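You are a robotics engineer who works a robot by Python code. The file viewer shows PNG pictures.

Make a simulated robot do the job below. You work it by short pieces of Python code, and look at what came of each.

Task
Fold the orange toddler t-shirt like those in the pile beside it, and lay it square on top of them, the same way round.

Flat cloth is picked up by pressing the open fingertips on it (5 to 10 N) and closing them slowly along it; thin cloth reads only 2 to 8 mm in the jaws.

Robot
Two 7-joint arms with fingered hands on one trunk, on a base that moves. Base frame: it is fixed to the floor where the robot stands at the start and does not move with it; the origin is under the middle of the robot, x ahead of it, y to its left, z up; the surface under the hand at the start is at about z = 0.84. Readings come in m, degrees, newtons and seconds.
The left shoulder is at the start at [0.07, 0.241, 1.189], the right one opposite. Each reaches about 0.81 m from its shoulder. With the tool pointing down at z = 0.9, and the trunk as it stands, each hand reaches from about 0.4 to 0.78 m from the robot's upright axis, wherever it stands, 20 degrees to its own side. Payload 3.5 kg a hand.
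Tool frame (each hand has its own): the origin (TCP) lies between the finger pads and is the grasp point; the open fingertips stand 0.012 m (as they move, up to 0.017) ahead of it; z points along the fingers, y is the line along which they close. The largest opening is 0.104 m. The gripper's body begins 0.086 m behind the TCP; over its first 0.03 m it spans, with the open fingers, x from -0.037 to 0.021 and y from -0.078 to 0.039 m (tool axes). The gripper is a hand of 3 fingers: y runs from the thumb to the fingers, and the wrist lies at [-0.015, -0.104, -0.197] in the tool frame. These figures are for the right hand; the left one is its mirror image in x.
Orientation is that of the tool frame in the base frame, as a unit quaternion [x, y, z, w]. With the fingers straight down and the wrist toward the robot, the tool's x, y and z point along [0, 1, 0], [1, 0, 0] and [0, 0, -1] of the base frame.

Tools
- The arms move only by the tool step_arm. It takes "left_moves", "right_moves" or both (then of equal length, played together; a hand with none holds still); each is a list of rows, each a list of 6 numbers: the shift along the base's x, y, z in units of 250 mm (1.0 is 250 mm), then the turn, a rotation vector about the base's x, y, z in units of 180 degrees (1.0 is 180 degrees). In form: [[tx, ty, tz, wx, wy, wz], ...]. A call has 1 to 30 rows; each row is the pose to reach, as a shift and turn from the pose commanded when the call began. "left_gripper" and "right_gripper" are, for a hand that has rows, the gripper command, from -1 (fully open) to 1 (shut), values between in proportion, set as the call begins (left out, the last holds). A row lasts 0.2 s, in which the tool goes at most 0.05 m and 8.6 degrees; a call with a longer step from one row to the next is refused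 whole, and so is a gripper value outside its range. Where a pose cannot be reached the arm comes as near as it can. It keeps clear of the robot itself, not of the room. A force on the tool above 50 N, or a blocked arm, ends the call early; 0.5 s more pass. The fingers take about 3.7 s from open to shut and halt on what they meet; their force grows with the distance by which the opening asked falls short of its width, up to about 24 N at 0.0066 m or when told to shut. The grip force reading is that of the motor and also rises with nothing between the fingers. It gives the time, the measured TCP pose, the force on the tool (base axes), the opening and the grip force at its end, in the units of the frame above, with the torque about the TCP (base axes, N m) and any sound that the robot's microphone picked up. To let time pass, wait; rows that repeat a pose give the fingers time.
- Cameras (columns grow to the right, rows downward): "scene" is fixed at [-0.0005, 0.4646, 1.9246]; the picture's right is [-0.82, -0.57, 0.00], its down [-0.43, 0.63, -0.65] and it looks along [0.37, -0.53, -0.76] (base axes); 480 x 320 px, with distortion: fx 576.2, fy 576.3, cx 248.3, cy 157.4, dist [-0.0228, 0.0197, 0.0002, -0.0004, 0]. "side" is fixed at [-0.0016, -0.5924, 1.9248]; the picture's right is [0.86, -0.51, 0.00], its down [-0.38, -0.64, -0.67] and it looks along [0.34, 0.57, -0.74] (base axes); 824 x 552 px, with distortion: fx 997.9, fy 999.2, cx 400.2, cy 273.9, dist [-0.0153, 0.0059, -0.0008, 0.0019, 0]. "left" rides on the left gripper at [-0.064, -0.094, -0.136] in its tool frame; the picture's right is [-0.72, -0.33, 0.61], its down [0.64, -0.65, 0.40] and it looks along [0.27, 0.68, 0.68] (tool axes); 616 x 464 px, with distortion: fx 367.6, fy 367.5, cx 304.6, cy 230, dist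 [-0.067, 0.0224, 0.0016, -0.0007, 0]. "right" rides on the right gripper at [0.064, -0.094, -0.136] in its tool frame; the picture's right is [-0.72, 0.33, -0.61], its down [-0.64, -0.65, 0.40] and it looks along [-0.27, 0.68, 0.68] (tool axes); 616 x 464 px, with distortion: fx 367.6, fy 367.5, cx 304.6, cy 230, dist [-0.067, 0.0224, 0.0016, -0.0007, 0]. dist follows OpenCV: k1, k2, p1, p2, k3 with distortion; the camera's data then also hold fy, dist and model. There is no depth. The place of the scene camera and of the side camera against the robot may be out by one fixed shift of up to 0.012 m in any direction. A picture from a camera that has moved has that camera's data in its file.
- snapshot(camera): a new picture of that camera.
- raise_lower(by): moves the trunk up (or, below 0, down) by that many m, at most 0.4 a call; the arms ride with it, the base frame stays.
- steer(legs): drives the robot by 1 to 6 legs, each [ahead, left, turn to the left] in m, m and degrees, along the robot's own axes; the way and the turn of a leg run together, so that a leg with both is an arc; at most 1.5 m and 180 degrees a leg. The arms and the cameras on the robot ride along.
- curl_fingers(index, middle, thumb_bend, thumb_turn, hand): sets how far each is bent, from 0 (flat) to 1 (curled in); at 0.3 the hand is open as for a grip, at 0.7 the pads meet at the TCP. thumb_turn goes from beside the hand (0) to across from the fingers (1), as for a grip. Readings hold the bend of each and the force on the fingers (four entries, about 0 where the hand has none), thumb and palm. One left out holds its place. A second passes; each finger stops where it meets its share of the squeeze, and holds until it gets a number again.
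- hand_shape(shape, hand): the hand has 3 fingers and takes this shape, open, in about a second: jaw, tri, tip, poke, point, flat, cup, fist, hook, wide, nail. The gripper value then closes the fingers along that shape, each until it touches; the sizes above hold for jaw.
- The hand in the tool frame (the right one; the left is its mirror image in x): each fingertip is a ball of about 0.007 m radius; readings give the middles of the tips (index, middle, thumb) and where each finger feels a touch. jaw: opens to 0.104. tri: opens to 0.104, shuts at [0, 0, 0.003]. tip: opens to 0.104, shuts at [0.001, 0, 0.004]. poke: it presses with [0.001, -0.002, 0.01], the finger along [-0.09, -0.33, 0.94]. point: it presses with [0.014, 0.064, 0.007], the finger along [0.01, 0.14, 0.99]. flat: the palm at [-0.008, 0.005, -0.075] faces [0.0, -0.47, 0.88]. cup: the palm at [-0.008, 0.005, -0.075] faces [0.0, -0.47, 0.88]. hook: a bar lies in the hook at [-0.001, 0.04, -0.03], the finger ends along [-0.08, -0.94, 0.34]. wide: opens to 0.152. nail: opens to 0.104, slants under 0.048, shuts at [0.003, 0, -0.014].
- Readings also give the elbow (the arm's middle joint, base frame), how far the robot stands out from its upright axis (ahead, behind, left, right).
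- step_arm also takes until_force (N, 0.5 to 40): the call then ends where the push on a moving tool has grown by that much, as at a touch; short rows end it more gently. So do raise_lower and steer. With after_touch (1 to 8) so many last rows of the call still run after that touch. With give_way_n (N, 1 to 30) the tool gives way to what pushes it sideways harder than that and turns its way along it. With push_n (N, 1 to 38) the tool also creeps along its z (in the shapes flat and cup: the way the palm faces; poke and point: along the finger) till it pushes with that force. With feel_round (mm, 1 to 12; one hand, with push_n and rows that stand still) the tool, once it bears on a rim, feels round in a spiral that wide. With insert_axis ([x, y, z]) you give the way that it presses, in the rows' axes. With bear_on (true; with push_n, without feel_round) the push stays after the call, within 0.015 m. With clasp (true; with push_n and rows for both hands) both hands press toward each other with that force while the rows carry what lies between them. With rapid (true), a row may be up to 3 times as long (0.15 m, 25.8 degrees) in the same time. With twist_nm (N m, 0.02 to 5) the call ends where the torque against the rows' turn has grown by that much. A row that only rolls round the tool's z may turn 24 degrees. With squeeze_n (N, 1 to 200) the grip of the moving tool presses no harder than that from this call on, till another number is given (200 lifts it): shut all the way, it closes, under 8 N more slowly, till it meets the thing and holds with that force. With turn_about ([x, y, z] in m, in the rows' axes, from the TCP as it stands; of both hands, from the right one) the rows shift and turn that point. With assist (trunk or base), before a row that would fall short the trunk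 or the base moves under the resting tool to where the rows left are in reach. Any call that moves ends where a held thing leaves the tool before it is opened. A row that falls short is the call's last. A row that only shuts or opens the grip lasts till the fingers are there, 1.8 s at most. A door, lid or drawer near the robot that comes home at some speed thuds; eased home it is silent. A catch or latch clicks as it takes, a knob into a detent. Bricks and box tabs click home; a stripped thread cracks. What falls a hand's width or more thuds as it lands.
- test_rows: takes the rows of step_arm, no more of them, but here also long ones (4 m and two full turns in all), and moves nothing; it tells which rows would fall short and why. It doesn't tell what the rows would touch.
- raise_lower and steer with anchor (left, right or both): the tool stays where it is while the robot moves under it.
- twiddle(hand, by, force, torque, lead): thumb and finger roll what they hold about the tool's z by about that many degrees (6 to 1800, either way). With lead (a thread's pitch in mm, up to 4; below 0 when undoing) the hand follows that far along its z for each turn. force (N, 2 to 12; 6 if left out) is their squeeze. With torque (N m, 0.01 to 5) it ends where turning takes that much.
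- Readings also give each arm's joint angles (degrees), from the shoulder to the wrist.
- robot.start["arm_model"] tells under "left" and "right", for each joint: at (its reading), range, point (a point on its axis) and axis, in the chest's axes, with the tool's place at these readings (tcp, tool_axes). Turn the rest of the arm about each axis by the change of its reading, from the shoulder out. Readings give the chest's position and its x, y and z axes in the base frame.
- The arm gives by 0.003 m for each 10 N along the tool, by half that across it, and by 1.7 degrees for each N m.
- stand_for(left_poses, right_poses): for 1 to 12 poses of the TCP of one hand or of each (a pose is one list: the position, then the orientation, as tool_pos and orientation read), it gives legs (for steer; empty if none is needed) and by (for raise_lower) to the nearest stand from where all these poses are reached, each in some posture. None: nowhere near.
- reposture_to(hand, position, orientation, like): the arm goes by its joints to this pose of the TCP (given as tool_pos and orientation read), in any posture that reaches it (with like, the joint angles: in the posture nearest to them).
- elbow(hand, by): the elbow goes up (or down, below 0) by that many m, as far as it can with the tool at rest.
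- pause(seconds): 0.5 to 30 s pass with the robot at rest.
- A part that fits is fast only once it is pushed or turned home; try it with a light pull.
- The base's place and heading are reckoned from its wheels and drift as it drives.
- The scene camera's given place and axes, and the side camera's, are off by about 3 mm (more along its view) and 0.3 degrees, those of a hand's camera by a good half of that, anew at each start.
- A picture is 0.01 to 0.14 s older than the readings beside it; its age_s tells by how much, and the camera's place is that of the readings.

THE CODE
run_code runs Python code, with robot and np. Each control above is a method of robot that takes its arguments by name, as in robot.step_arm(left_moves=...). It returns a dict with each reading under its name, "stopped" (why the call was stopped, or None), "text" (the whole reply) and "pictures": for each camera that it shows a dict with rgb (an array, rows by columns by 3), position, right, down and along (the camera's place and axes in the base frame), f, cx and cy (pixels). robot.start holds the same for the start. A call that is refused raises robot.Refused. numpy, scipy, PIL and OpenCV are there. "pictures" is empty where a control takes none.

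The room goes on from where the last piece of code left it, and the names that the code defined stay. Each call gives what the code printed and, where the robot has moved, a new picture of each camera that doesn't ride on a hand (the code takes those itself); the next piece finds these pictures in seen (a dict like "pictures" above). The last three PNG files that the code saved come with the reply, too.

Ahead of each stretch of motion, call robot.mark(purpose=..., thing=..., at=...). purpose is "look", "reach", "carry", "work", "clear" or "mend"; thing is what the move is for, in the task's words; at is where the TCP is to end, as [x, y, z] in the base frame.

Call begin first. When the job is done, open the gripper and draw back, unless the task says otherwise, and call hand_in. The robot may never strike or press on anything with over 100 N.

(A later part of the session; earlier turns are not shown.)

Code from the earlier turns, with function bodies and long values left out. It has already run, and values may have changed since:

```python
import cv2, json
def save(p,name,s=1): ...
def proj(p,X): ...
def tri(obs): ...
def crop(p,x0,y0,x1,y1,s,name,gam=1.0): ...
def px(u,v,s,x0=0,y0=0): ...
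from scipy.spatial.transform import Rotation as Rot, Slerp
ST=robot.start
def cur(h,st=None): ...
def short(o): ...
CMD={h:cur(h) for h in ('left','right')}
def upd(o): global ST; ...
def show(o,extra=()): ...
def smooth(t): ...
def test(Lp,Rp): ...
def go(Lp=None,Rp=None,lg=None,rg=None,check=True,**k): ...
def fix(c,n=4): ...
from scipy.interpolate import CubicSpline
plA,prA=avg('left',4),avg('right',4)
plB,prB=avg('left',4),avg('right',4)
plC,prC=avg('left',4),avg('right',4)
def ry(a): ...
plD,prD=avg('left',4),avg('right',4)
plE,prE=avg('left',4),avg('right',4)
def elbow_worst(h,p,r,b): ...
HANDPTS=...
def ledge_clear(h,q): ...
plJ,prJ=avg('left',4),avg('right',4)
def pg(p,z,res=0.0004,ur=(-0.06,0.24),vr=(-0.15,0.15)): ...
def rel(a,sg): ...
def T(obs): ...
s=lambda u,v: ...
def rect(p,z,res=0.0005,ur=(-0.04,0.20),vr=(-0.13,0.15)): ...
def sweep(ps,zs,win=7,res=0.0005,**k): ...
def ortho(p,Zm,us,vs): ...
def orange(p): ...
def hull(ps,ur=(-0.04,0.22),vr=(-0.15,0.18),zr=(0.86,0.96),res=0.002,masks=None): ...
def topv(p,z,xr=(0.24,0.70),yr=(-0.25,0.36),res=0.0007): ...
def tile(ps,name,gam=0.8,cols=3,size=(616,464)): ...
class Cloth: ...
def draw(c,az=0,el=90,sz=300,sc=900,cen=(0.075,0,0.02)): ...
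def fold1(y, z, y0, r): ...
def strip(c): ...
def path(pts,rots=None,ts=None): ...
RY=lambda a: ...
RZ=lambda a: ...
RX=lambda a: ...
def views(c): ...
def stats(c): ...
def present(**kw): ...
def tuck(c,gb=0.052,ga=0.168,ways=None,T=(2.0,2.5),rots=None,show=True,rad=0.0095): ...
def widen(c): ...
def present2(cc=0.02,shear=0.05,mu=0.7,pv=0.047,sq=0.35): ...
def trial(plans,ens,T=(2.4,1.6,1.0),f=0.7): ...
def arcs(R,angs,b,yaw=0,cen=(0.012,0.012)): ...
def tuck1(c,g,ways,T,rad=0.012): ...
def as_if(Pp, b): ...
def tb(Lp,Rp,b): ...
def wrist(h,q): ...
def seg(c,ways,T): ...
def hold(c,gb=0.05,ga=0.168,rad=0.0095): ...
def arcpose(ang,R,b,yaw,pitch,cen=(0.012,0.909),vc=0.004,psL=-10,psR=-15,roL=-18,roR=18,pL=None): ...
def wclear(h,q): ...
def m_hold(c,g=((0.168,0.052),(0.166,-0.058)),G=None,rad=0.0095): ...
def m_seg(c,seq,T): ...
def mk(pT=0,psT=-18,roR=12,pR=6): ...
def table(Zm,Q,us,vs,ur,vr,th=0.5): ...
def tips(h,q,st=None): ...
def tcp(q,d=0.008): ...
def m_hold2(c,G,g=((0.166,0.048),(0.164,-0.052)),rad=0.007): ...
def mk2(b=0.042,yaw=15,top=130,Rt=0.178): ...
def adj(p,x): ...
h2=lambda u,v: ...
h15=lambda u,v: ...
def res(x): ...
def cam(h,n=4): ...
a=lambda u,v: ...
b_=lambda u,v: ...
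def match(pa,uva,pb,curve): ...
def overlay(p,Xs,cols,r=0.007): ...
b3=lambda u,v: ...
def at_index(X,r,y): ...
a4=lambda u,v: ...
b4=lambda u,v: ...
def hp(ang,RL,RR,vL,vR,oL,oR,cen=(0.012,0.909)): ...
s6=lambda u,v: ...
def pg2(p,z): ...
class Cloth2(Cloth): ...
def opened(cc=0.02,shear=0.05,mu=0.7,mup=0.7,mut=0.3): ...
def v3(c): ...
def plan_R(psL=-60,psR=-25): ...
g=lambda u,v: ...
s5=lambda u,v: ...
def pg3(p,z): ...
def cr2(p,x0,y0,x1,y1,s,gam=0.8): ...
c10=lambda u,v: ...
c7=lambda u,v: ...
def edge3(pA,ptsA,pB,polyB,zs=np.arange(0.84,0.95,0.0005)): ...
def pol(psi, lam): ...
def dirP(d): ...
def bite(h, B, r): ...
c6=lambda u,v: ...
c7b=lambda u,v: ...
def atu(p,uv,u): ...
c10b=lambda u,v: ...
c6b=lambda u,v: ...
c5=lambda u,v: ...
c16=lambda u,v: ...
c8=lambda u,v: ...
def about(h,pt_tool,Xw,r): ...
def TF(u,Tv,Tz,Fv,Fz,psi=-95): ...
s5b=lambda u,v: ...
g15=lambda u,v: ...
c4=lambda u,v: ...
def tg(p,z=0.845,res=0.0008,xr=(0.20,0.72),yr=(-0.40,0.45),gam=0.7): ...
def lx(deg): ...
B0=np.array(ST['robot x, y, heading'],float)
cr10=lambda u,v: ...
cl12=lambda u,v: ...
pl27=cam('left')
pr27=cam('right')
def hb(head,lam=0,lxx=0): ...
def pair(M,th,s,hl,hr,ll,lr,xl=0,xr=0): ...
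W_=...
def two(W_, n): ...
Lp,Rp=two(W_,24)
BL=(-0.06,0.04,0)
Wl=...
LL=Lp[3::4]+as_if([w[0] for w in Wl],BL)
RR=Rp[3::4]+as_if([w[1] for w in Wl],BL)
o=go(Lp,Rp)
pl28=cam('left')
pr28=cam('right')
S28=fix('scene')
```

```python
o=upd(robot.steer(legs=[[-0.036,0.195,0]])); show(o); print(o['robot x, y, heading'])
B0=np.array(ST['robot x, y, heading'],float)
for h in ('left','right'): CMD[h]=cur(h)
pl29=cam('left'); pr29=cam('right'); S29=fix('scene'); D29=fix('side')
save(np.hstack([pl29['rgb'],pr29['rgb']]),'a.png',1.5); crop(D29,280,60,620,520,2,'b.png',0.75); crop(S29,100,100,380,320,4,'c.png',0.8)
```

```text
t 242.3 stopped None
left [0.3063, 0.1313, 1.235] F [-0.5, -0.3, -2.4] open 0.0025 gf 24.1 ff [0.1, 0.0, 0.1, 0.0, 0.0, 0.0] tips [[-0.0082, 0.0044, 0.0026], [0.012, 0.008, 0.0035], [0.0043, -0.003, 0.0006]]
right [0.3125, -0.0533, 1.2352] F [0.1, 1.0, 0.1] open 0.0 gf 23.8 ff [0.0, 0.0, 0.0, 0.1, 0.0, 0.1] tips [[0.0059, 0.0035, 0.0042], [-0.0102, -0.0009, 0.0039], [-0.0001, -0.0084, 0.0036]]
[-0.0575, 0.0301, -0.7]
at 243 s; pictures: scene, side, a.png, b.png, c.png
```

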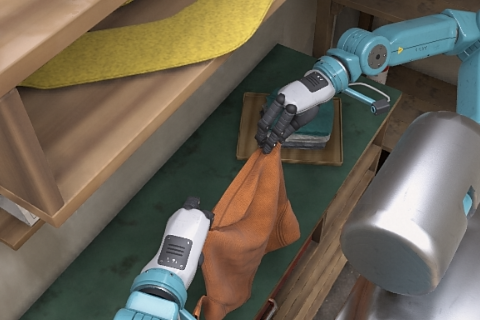

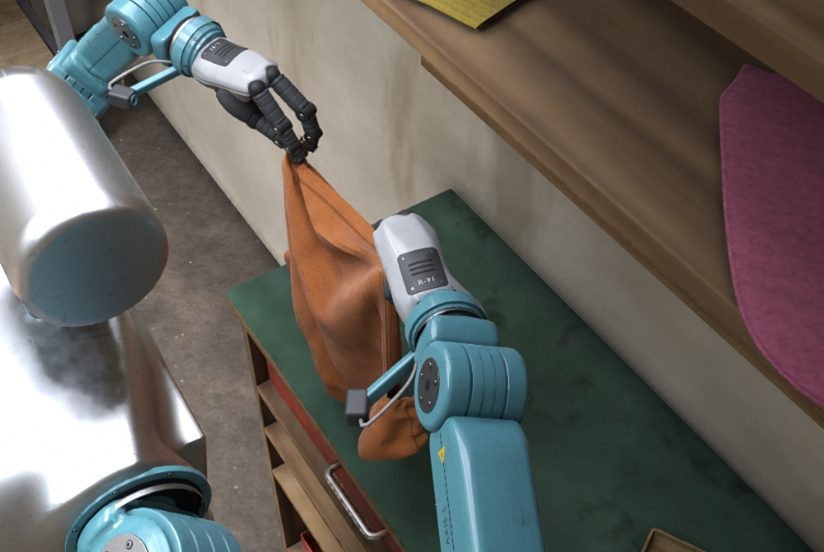

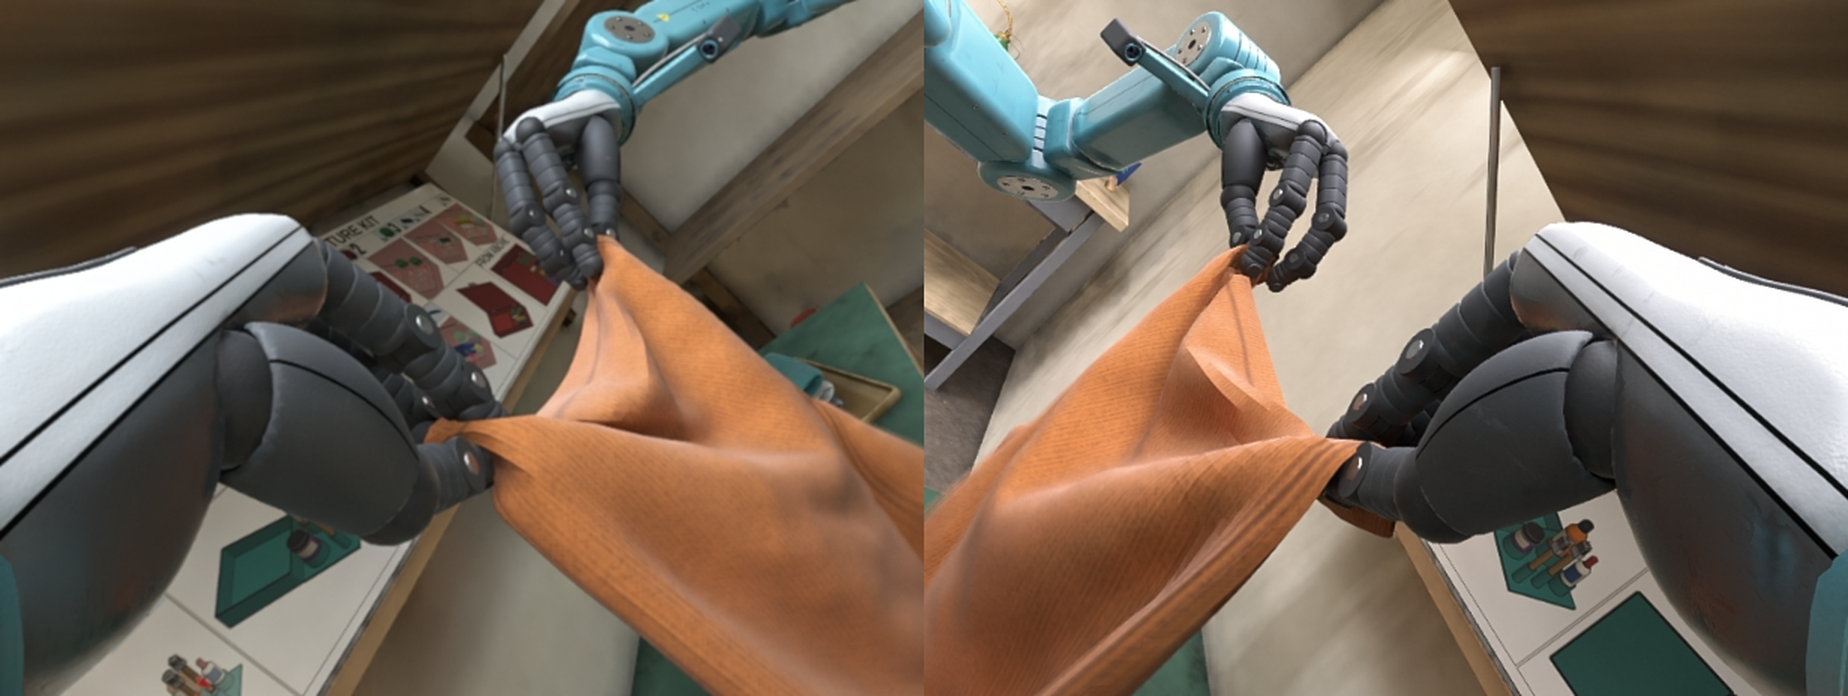

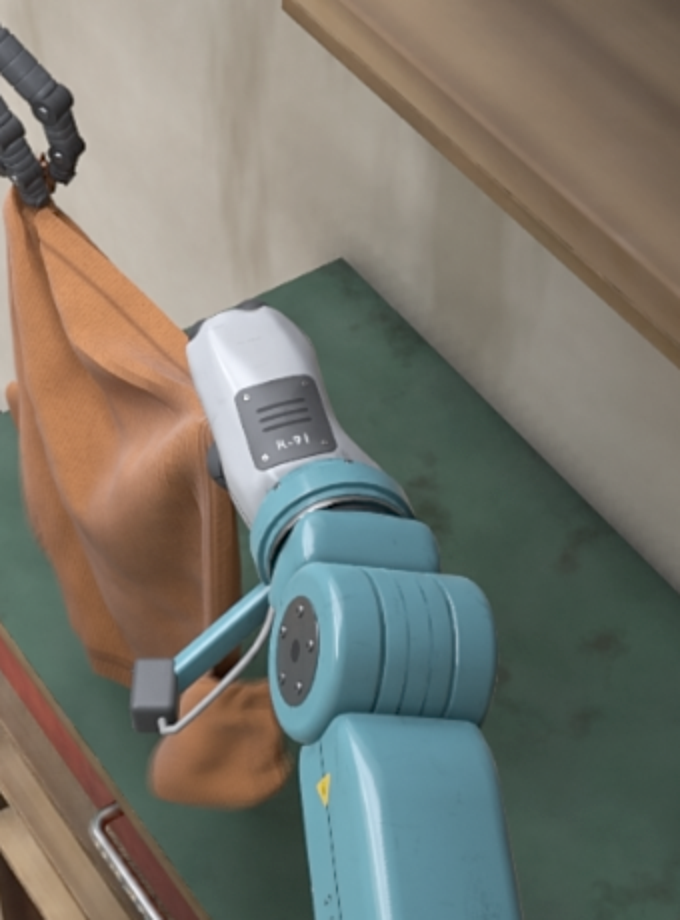

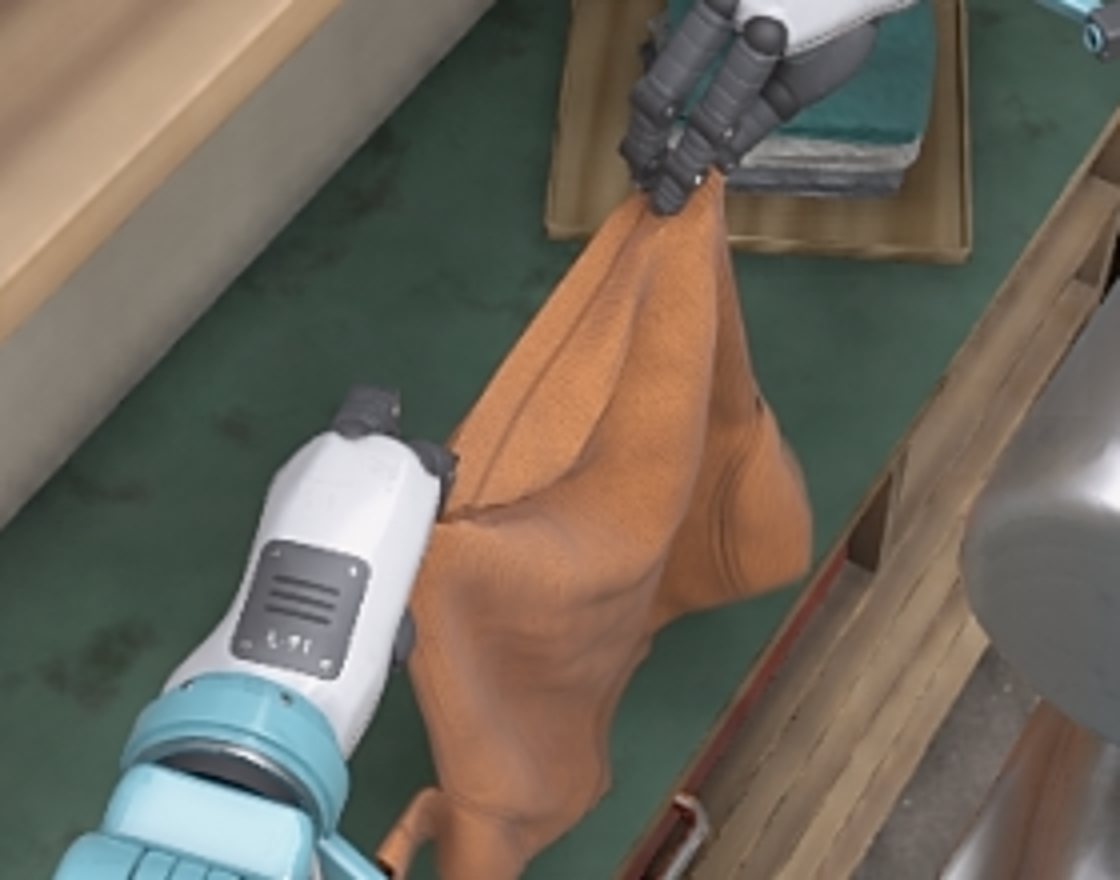

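```python
import time
time.sleep(3)
S29=fix('scene',3); D29=fix('side',3)
crop(D29,260,200,480,480,4,'b.png',0.7); crop(S29,160,170,340,320,6,'c.png',0.75)
```

```text
at 246 s; pictures: b.png, c.png
```

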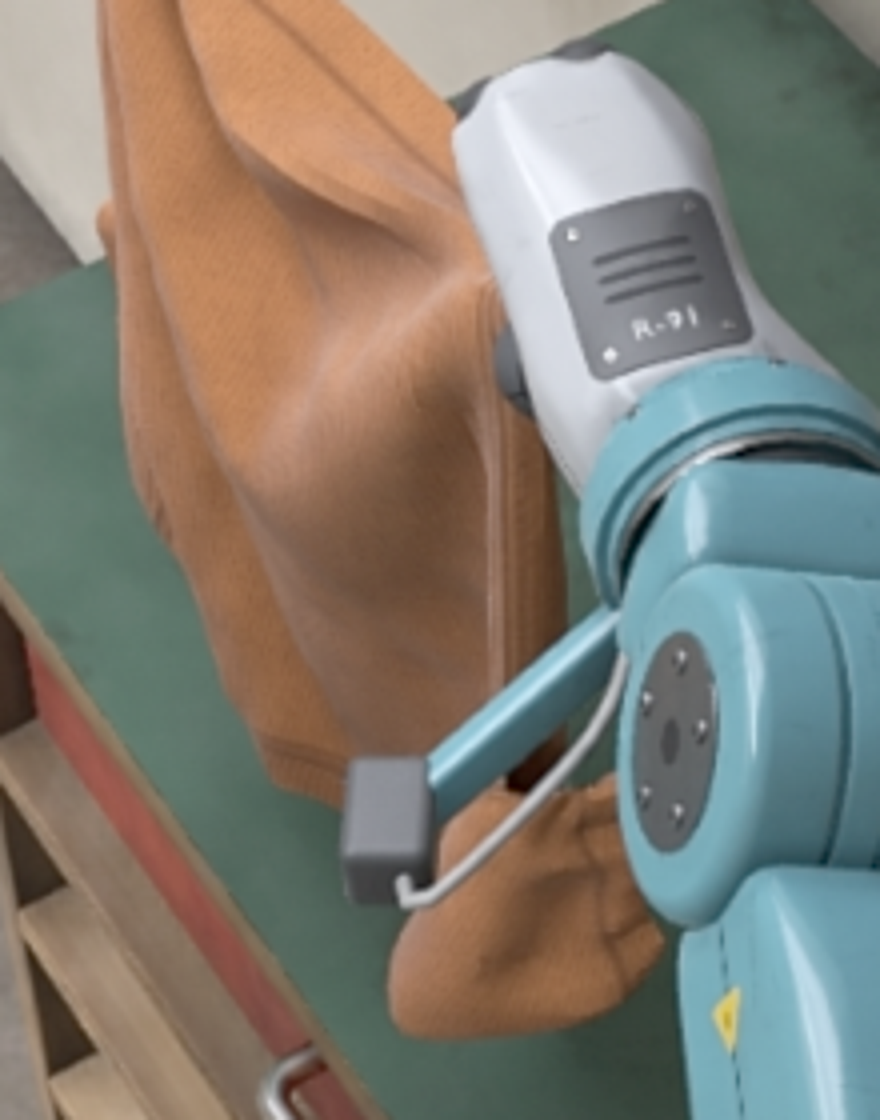

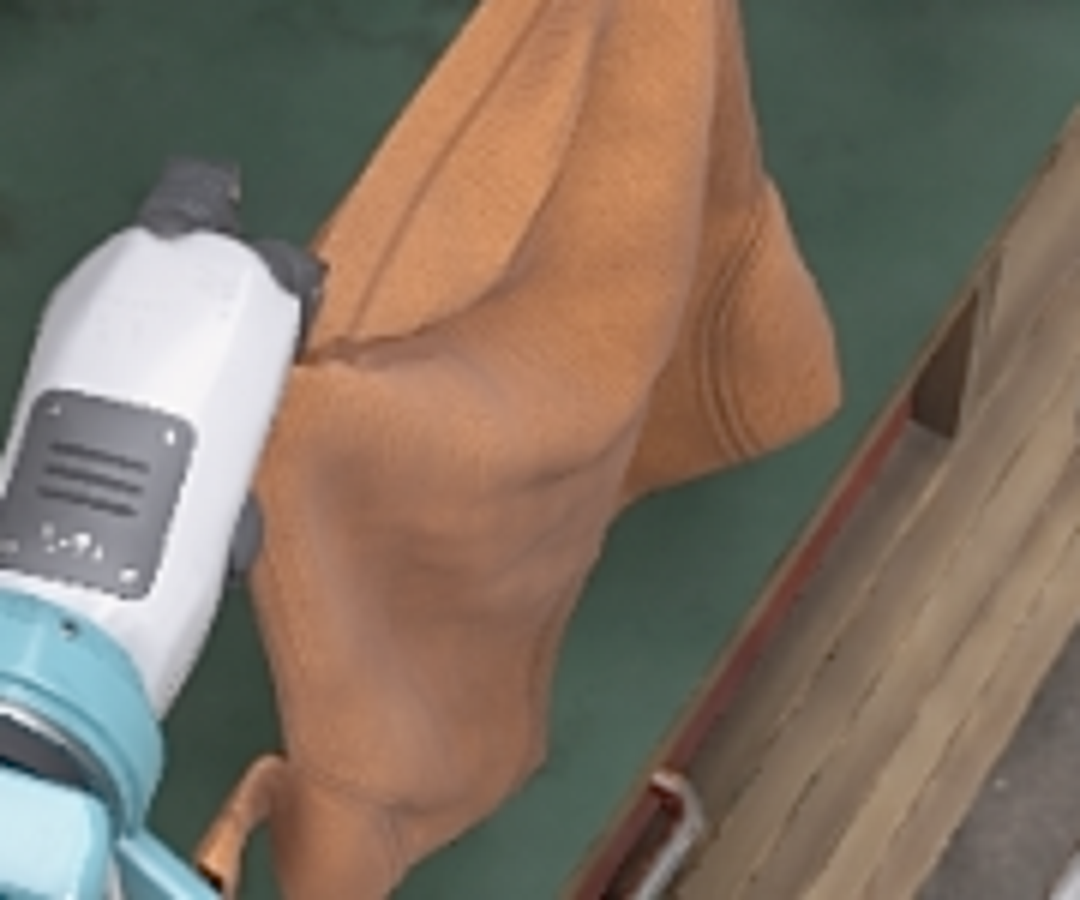

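```python
X,e=tri([(D29,px(275,780,4,260,200)),(S29,px(545,760,6,160,170))]); print('collar tip',X,e)
def mark_tips(p,x0,y0,x1,y1,s,off=np.zeros(3)):
    im=cr2(p,x0,y0,x1,y1,s,0.6).copy()
    for h in ('left','right'):
        q=cur(h)
        for t in ST[h+'_fingertips']:
            Xw=q[0]+q[1].apply(t)+off; uv=(proj(p,Xw)[0]-[x0,y0]+0.5)*s; d=np.linalg.norm(Xw-p['position'])
            cv2.circle(im,tuple(uv.astype(int).tolist()),int(s*p['f']*0.007/d),(0,255,255),1)
    return im
save(mark_tips(D29,265,120,335,180,14),'a.png'); save(mark_tips(S29,245,120,295,165,20),'b.png')
```

```text
collar tip [0.2783 0.0462 0.9209] [np.float64(7.609833748932433e-05), np.float64(7.609833748921138e-05)]
at 246 s; pictures: a.png, b.png
```

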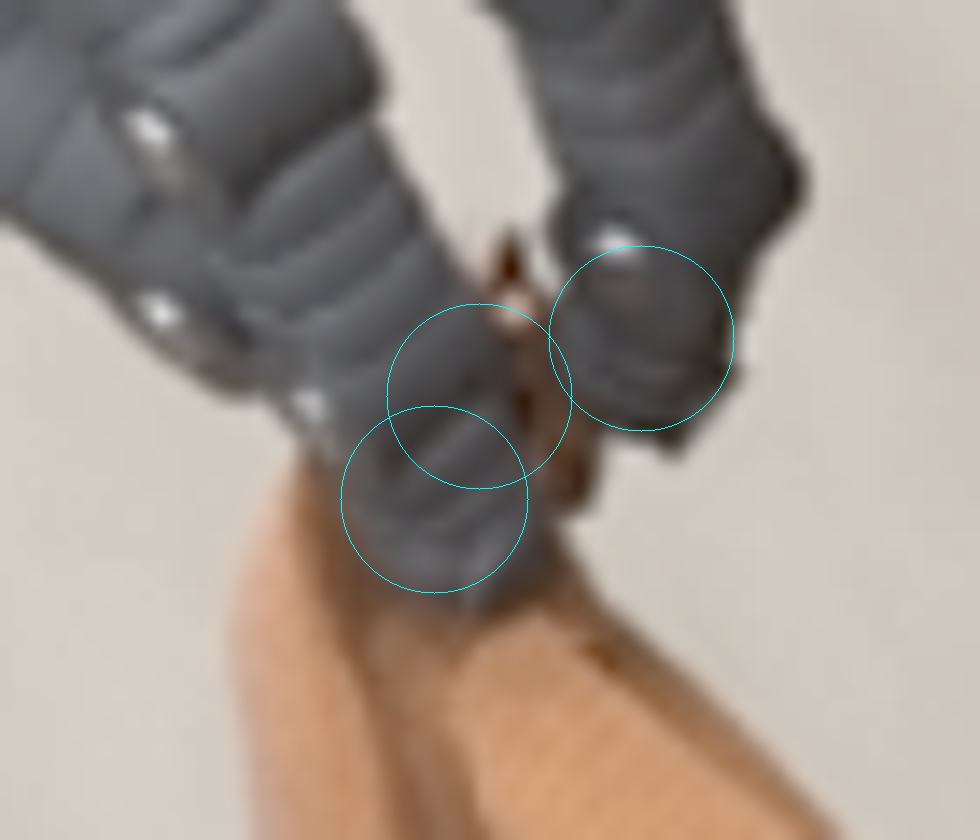

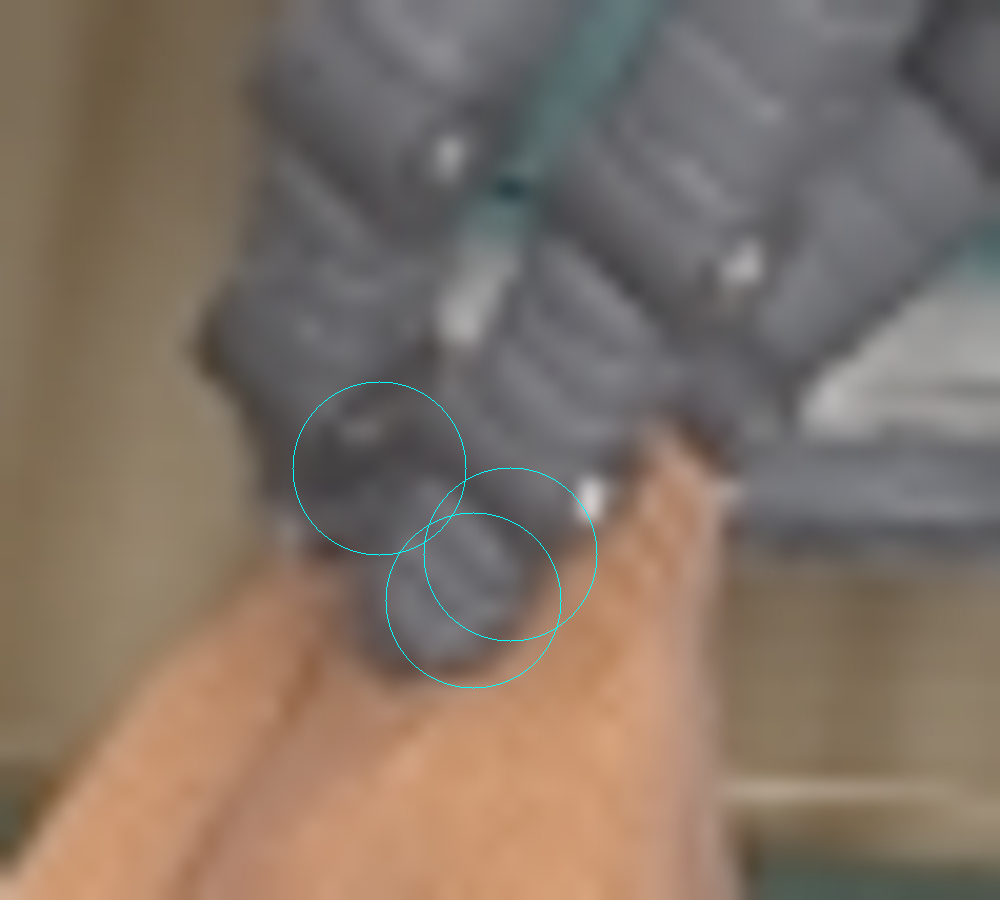

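```python
Wl=[pair((0.293,0.04,1.185),2,0.188,-70,70,39,39,5,5),pair((0.342,0.041,1.125),2,0.19,-68,68,35,35,6,6),pair((0.438,0.044,1.035),2,0.19,-64,64,27,27,10,10),pair((0.538,0.048,0.935),2,0.19,-58,58,17,17,14,14),pair((0.601,0.05,0.868),2,0.19,-54,54,8,8,16,16)]
Lp,Rp=two(Wl,24)
print(short(test(Lp,Rp)),min(wclear('right',q) for q in Rp),min(wclear('left',q) for q in Lp),min(ledge_clear('right',q) for q in Rp),min(ledge_clear('left',q) for q in Lp))
def wall_clear(h,q):
    pts=HANDPTS*[(-1 if h=='left' else 1),1,1]; W=q[0]+q[1].apply(pts); return float(np.min(0.665-0.039*W[:,1]-W[:,0]))
print(wall_clear('left',Lp[-1]),wall_clear('right',Rp[-1]))
robot.mark(purpose='mend',thing='orange t-shirt: lay it flat on the table',at=[0.601,0.05,0.868])
o=go(Lp,Rp); show(o); print(o['right_elbow'],o['left_elbow'],o['left_joint angles'],o['right_joint angles'])
pl30=cam('left'); pr30=cam('right'); S30=fix('scene'); D30=fix('side')
save(np.hstack([pl30['rgb'],pr30['rgb']]),'a.png',1.5); save(tg(D30,0.848,0.0006,(0.2,0.7),(-0.25,0.35)),'b.png'); save(tg(S30,0.848,0.0006,(0.2,0.7),(-0.25,0.35)),'c.png')
```

```text
['l:row 3, 4, 5 (row 3: joint 4 at its end (1 is at the shoulder); short by 0.009 m and 0.0 degrees; another postu', 'r:ok'] 0.145157116523933 0.14405850869527645 0.0823593538412888 0.0811679923425226
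0.03201075644698692 0.032872412524387884
left hand would fall short: row 3, 4, 5 (row 3: joint 4 at its end (1 is at the shoulder); short by 0.009 m and 0.0 degrees; another posture of the arm reaches the last pose; with assist the robot looks for a place from which the rows are in reach)
left fingertips at the last pose, as now bent (base frame): [[0.596, 0.135, 0.865], [0.612, 0.145, 0.87], [0.599, 0.149, 0.868]]
right fingertips at the last pose, as now bent (base frame): [[0.603, -0.039, 0.864], [0.613, -0.052, 0.866], [0.602, -0.052, 0.863]]
Traceback (most recent call last):
  File "code171", line 8, in <module>
    o=go(Lp,Rp); show(o); print(o['right_elbow'],o['left_elbow'],o['left_joint angles'],o['right_joint angles'])
  File "code11", line 30, in go
    if not ok(o): print(o['text']); raise RuntimeError('short')
                                    ^^^^^^^^^^^^^^^^^^^^^^^^^^^
RuntimeError: short
at 246 s; pictures: scene, side
```

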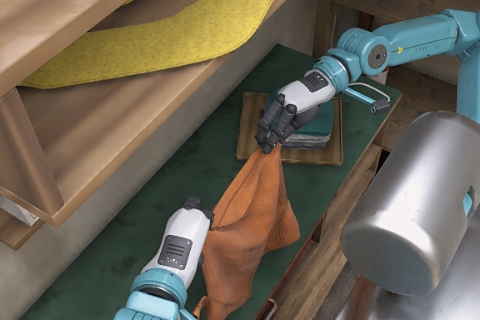

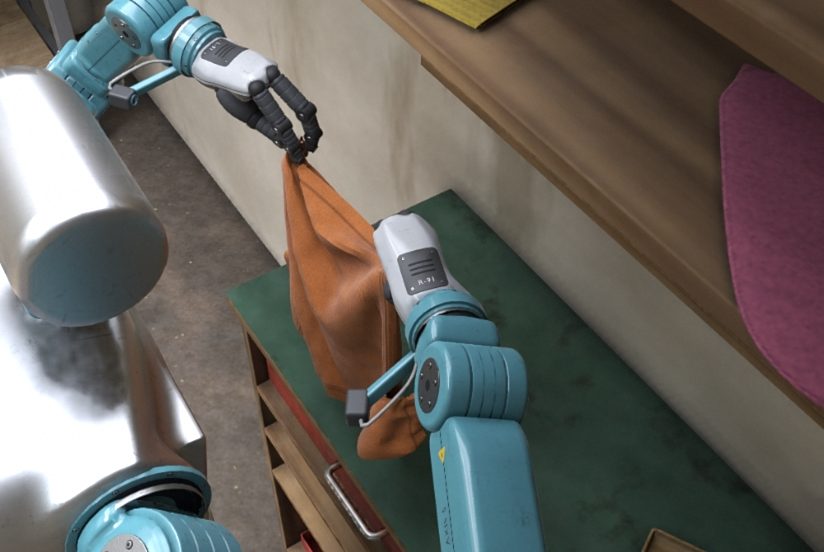

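```python
Wl=[pair((0.294,0.04,1.185),2,0.188,-77,75,38,38,2,3),pair((0.342,0.041,1.125),2,0.19,-73,72,34,34,4,4),pair((0.438,0.044,1.035),2,0.19,-66,66,27,27,9,9),pair((0.538,0.048,0.935),2,0.19,-59,59,17,17,14,14),pair((0.601,0.05,0.868),2,0.19,-54,54,8,8,16,16)]
Lp,Rp=two(Wl,24)
print(short(test(Lp,Rp)),min(wclear('right',q) for q in Rp),min(ledge_clear('left',q) for q in Lp))
o=go(Lp,Rp); show(o); print(o['right_elbow'],o['left_elbow'],o['left_joint angles'],o['right_joint angles'])
pl30=cam('left'); pr30=cam('right'); S30=fix('scene'); D30=fix('side')
def tv(p,z=0.848): return tg(p,z,0.0006,(0.2,0.7),(-0.25,0.35))
save(np.hstack([pl30['rgb'],pr30['rgb']]),'a.png',1.5); save(tv(D30),'b.png'); save(tv(S30),'c.png')
```

```text
['l:ok', 'r:ok'] 0.14459670107819825 0.08012204928613562
t 251.1 stopped None
left [0.5976, 0.1442, 0.8676] F [-0.7, 0.4, -0.2] open 0.0022 gf 24.4 ff [0.0, 0.0, 0.0, 0.1, 0.0, 0.1] tips [[-0.0082, 0.0044, 0.0026], [0.012, 0.008, 0.0035], [0.0043, -0.003, 0.0006]]
right [0.6037, -0.0453, 0.8679] F [-0.3, 0.6, -0.5] open 0.0 gf 23.7 ff [0.0, 0.0, 0.0, 0.0, 0.0, 0.0] tips [[0.0059, 0.0035, 0.0042], [-0.0102, -0.0009, 0.0039], [-0.0001, -0.0084, 0.0036]]
[0.295, -0.306, 1.156] [0.231, 0.378, 1.008] [53.9, 24.8, -44.0, 73.9, 60.8, -43.3, -33.5] [94.2, 23.0, -118.8, 67.2, -55.2, 6.2, 136.7]
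at 251 s; pictures: scene, side, a.png, b.png, c.png
```

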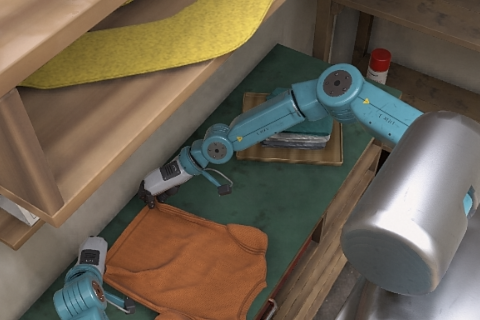

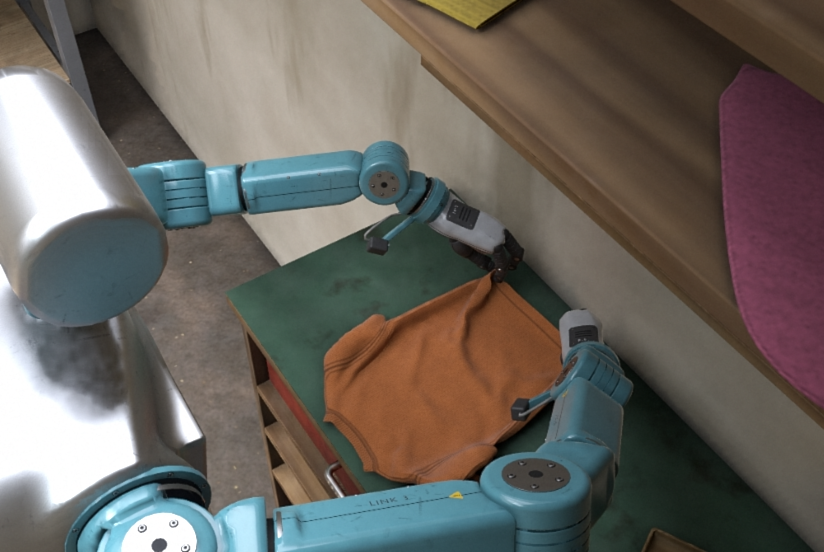

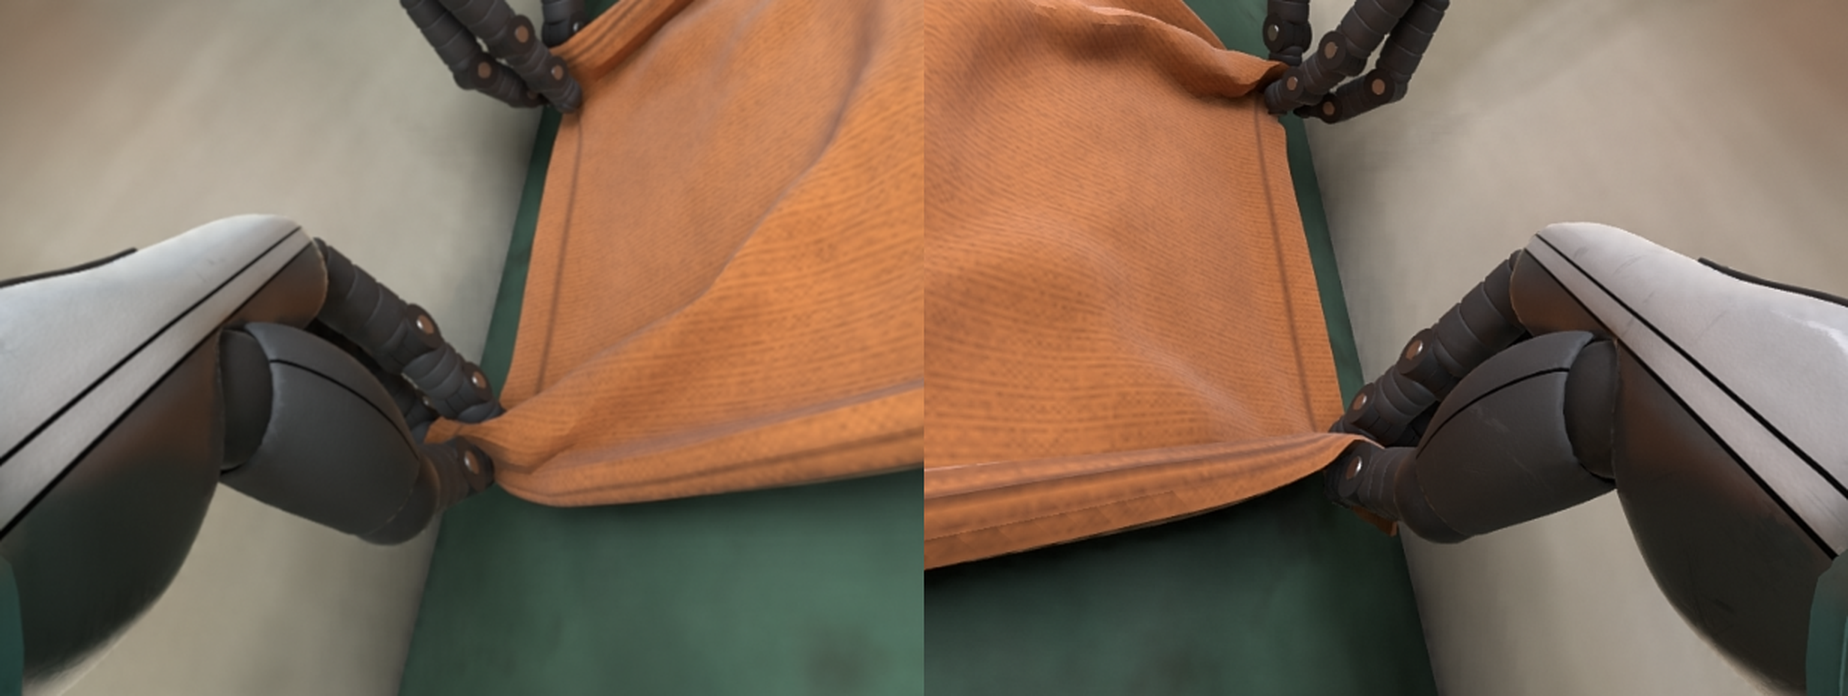

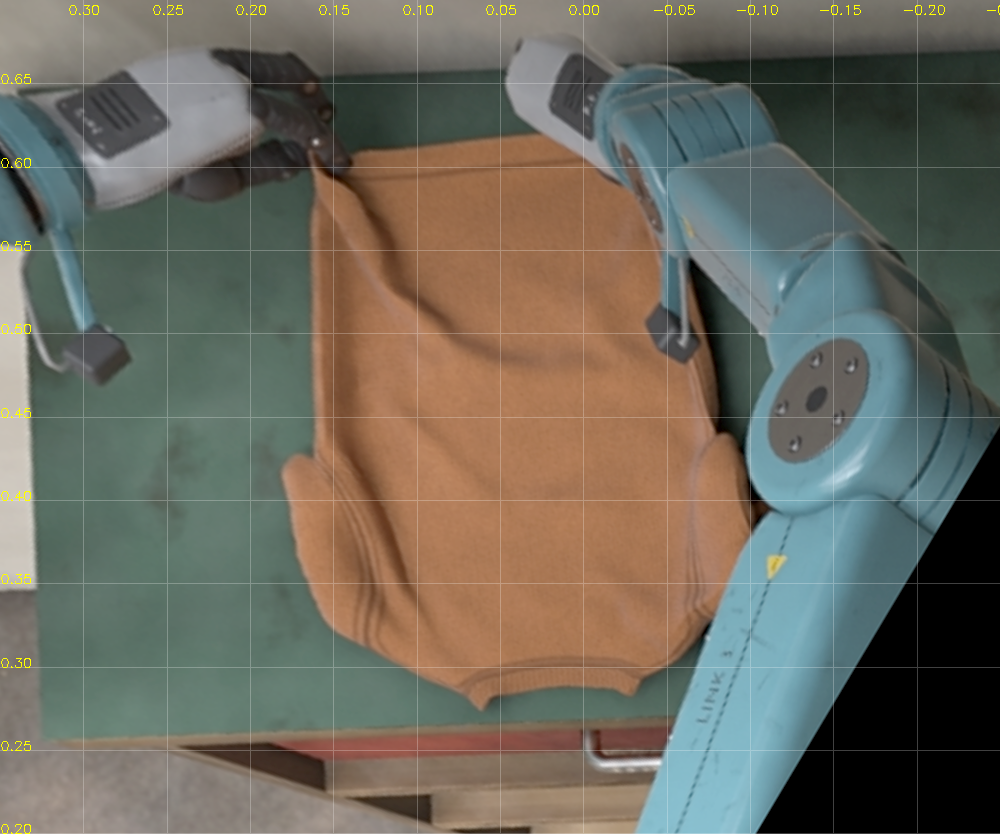

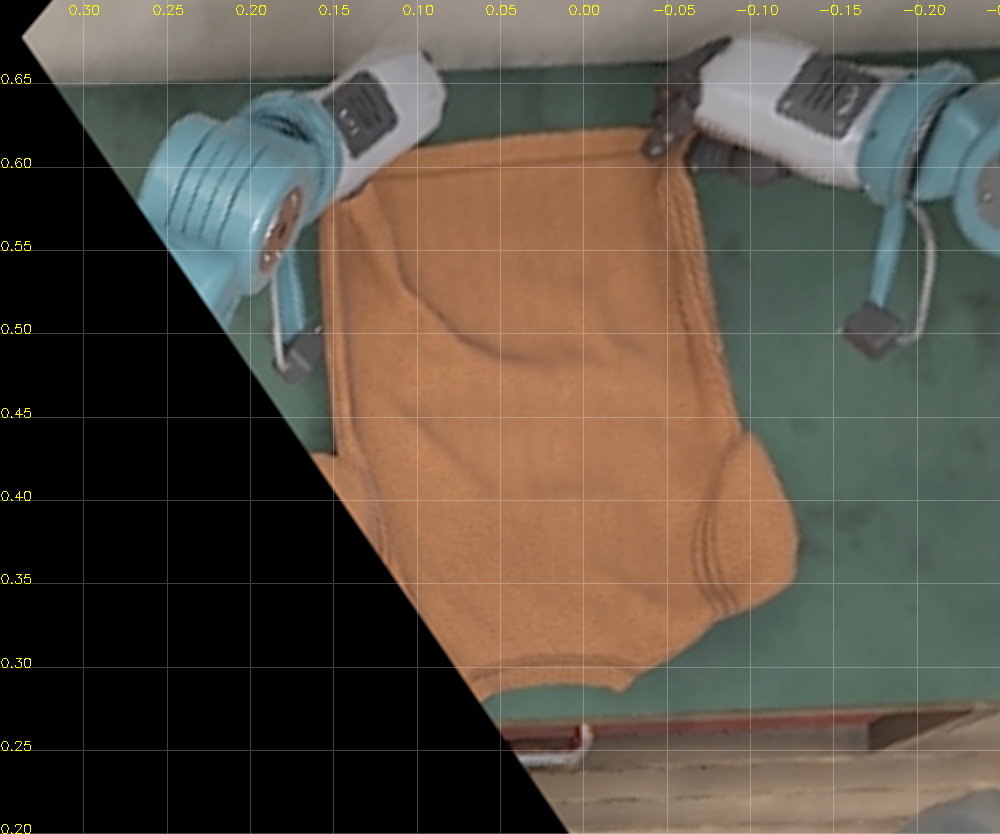

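```python
ims=[p['rgb'] for p in (plA,prA,plB,prB,plC,prC)]
save(np.vstack([np.hstack(ims[:3]),np.hstack(ims[3:])]),'a.png')
ims=[p['rgb'] for p in (plD,prD,plE,prE,plJ,prJ)]
save(np.vstack([np.hstack(ims[:3]),np.hstack(ims[3:])]),'b.png')
import glob
print(glob.glob('*')[:40])
for nm in ('gN','gF','gL','gR','TH','F1','N1','F2','N2'):
    print(nm, globals()[nm] if not isinstance(globals()[nm],(list,)) else '...')
```

```text
['now.json', 'r.png', 'a.png', 'c.png', 's.png', 'scene.png', 'd.png', 'l.png', 'e.png', 'printed.txt', 'left.png', 'pics', 'm.png', 'b.png', 'right.png']
gN ((0.305, 0.0612, 0.86), Rotation.from_matrix(array([[ 0.9995,  0.0332,  0.    ],
                            [ 0.0332, -0.9995,  0.    ],
                            [ 0.    ,  0.    , -1.    ]])))
gF ((0.53, 0.144, 0.86), Rotation.from_matrix(array([[-0.9397,  0.342 ,  0.    ],
                            [ 0.342 ,  0.9397,  0.    ],
                            [ 0.    ,  0.    , -1.    ]])))
gL (array([ 0.5205, -0.3342,  0.9195]), Rotation.from_matrix(array([[-0.4365,  0.8856, -0.1587],
                            [ 0.8522,  0.3504, -0.3885],
                            [-0.2884, -0.3048, -0.9077]])))
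gR (array([ 0.571 , -0.4228,  0.921 ]), Rotation.from_matrix(array([[-0.2171,  0.9562, -0.1963],
                            [ 0.9338,  0.262 ,  0.2438],
                            [ 0.2845, -0.1304, -0.9498]])))
TH 1.9
F1 ...
N1 ...
F2 ...
N2 ...
at 251 s; pictures: a.png, b.png
```

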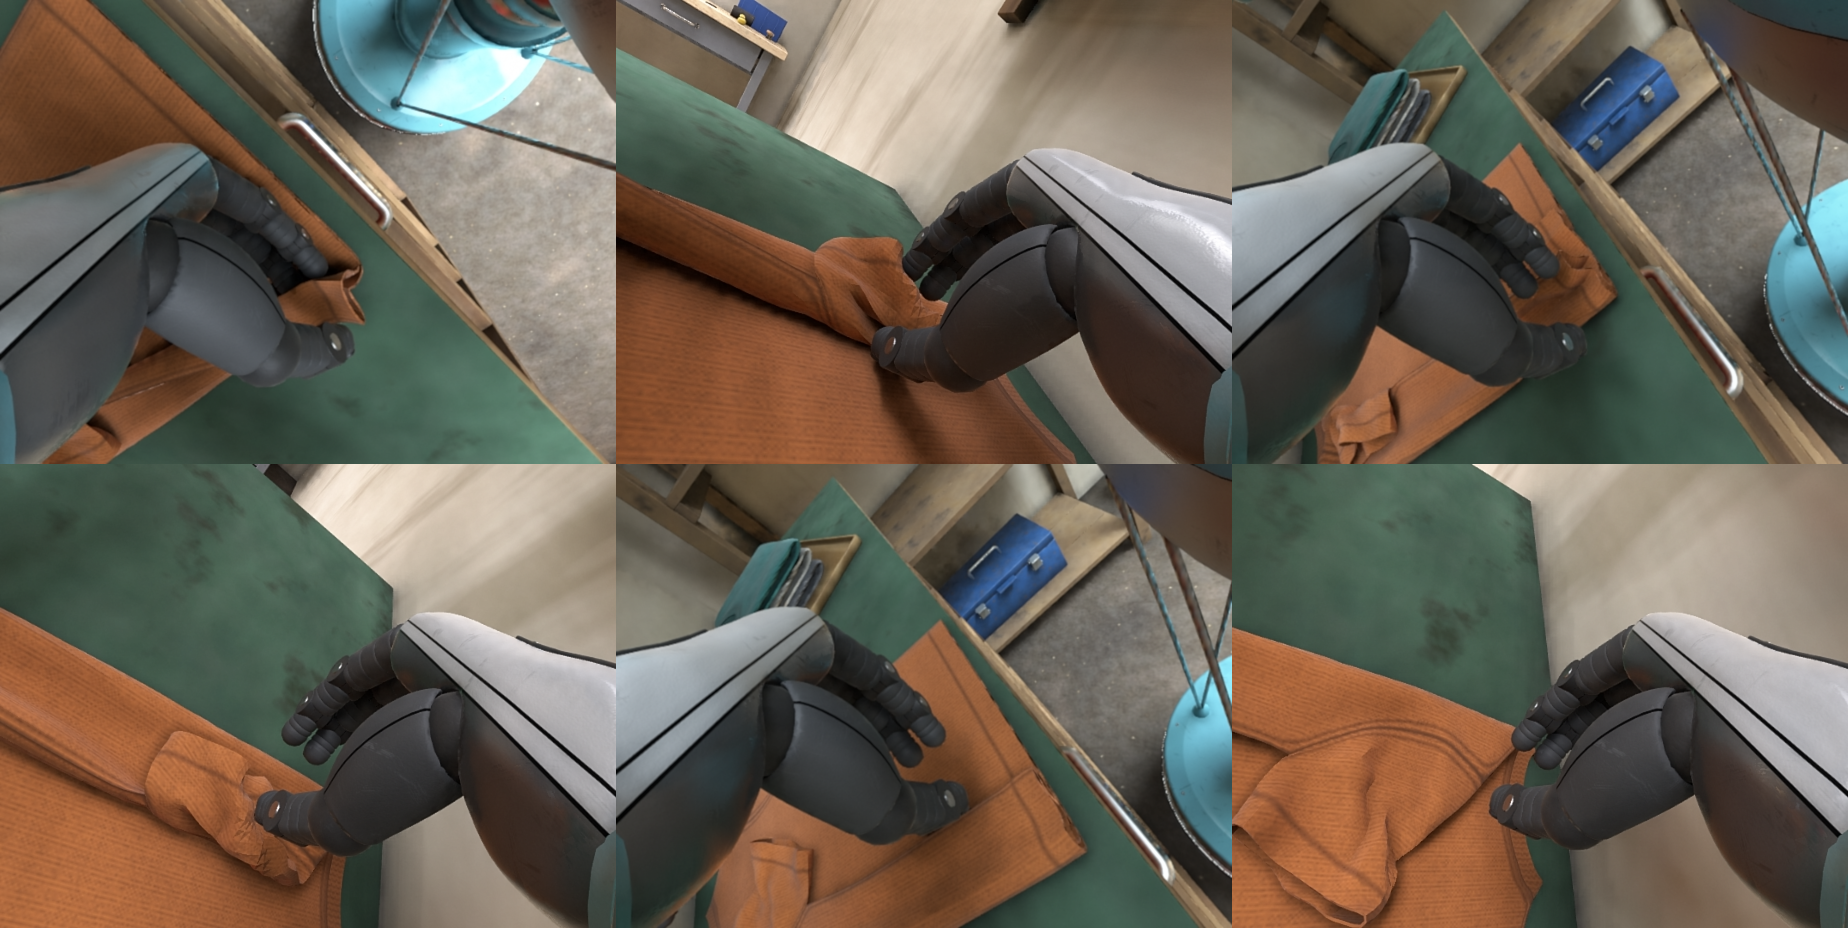

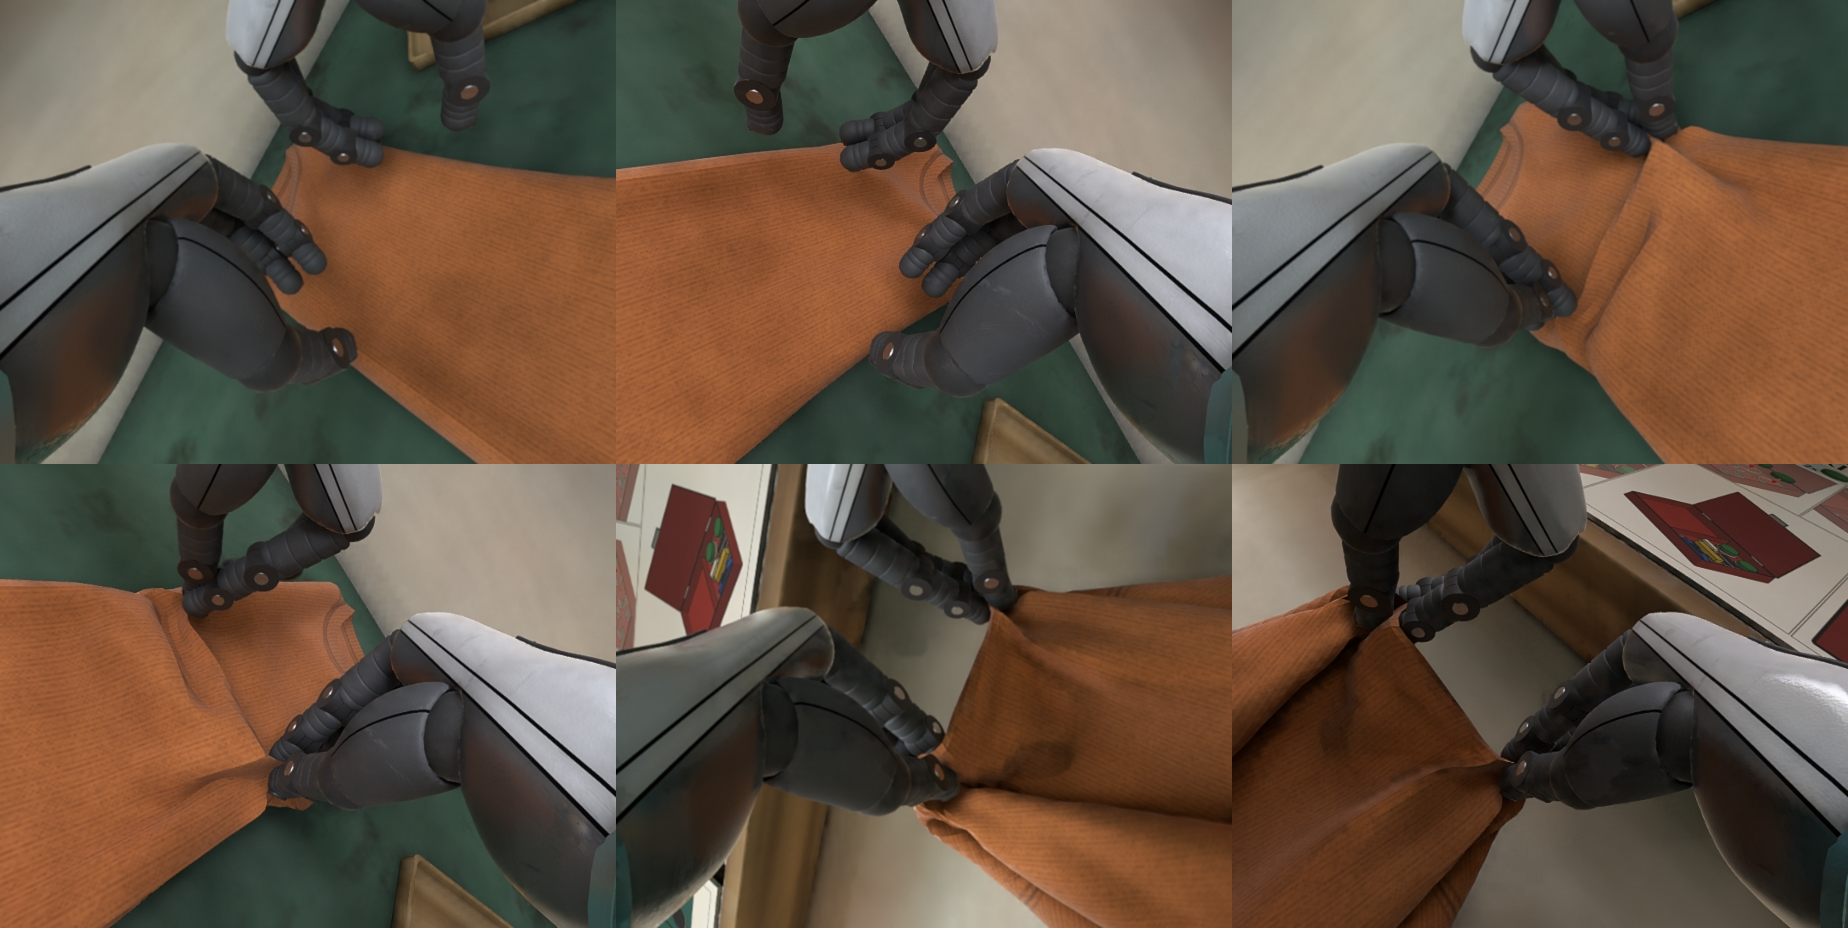

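```python
def P3(x,y,z): return np.array([x,y,z],float)
for head in (0,-20,-40,20):
    for lam in (25,40):
        r=hb(head,lam)
        Lp=[(P3(0.50,0.2,0.95),hb(-45,15,5)),(P3(0.33,0.16,0.92),r),(P3(0.335,0.135,0.865),r),(P3(0.36,0.23,0.875),r),(P3(0.33,0.05,0.92),r),(P3(0.345,-0.095,0.865),r),(P3(0.37,-0.19,0.875),r)]
        print(head,lam,short(test(Lp,None))[0])
crop(D30,310,290,410,420,9,'a.png',0.75); crop(S30,215,210,285,275,14,'b.png',0.75); crop(D30,390,420,520,500,9,'c.png',0.75)
```

```text
0 25 l:row 2, 5, 6, 7 (row 2: joint 4 at its end (1 is at the shoulder); short by 0.048 m and 12.0 degrees; no clear 
0 40 l:row 2, 5, 6, 7 (row 2: joint 4 at its end (1 is at the shoulder); short by 0.039 m and 10.0 degrees; no clear 
-20 25 l:row 2, 3 (row 2: joint 4 at its end (1 is at the shoulder); short by 0.037 m and 5.0 degrees; another posture 
-20 40 l:row 2, 5, 6, 7 (row 2: joint 4 at its end (1 is at the shoulder); short by 0.027 m and 5.0 degrees; another po
-40 25 l:ok
-40 40 l:ok
20 25 l:row 2, 3, 5, 6, 7 (row 2: the arm would meet the robot's body; short by 0.006 m and 2.0 degrees; no clear post
20 40 l:row 2, 3, 5, 6, 7 (row 2: the arm would meet the robot's body; short by 0.022 m and 8.0 degrees; no clear post
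at 251 s; pictures: scene, side, a.png, b.png, c.png
```

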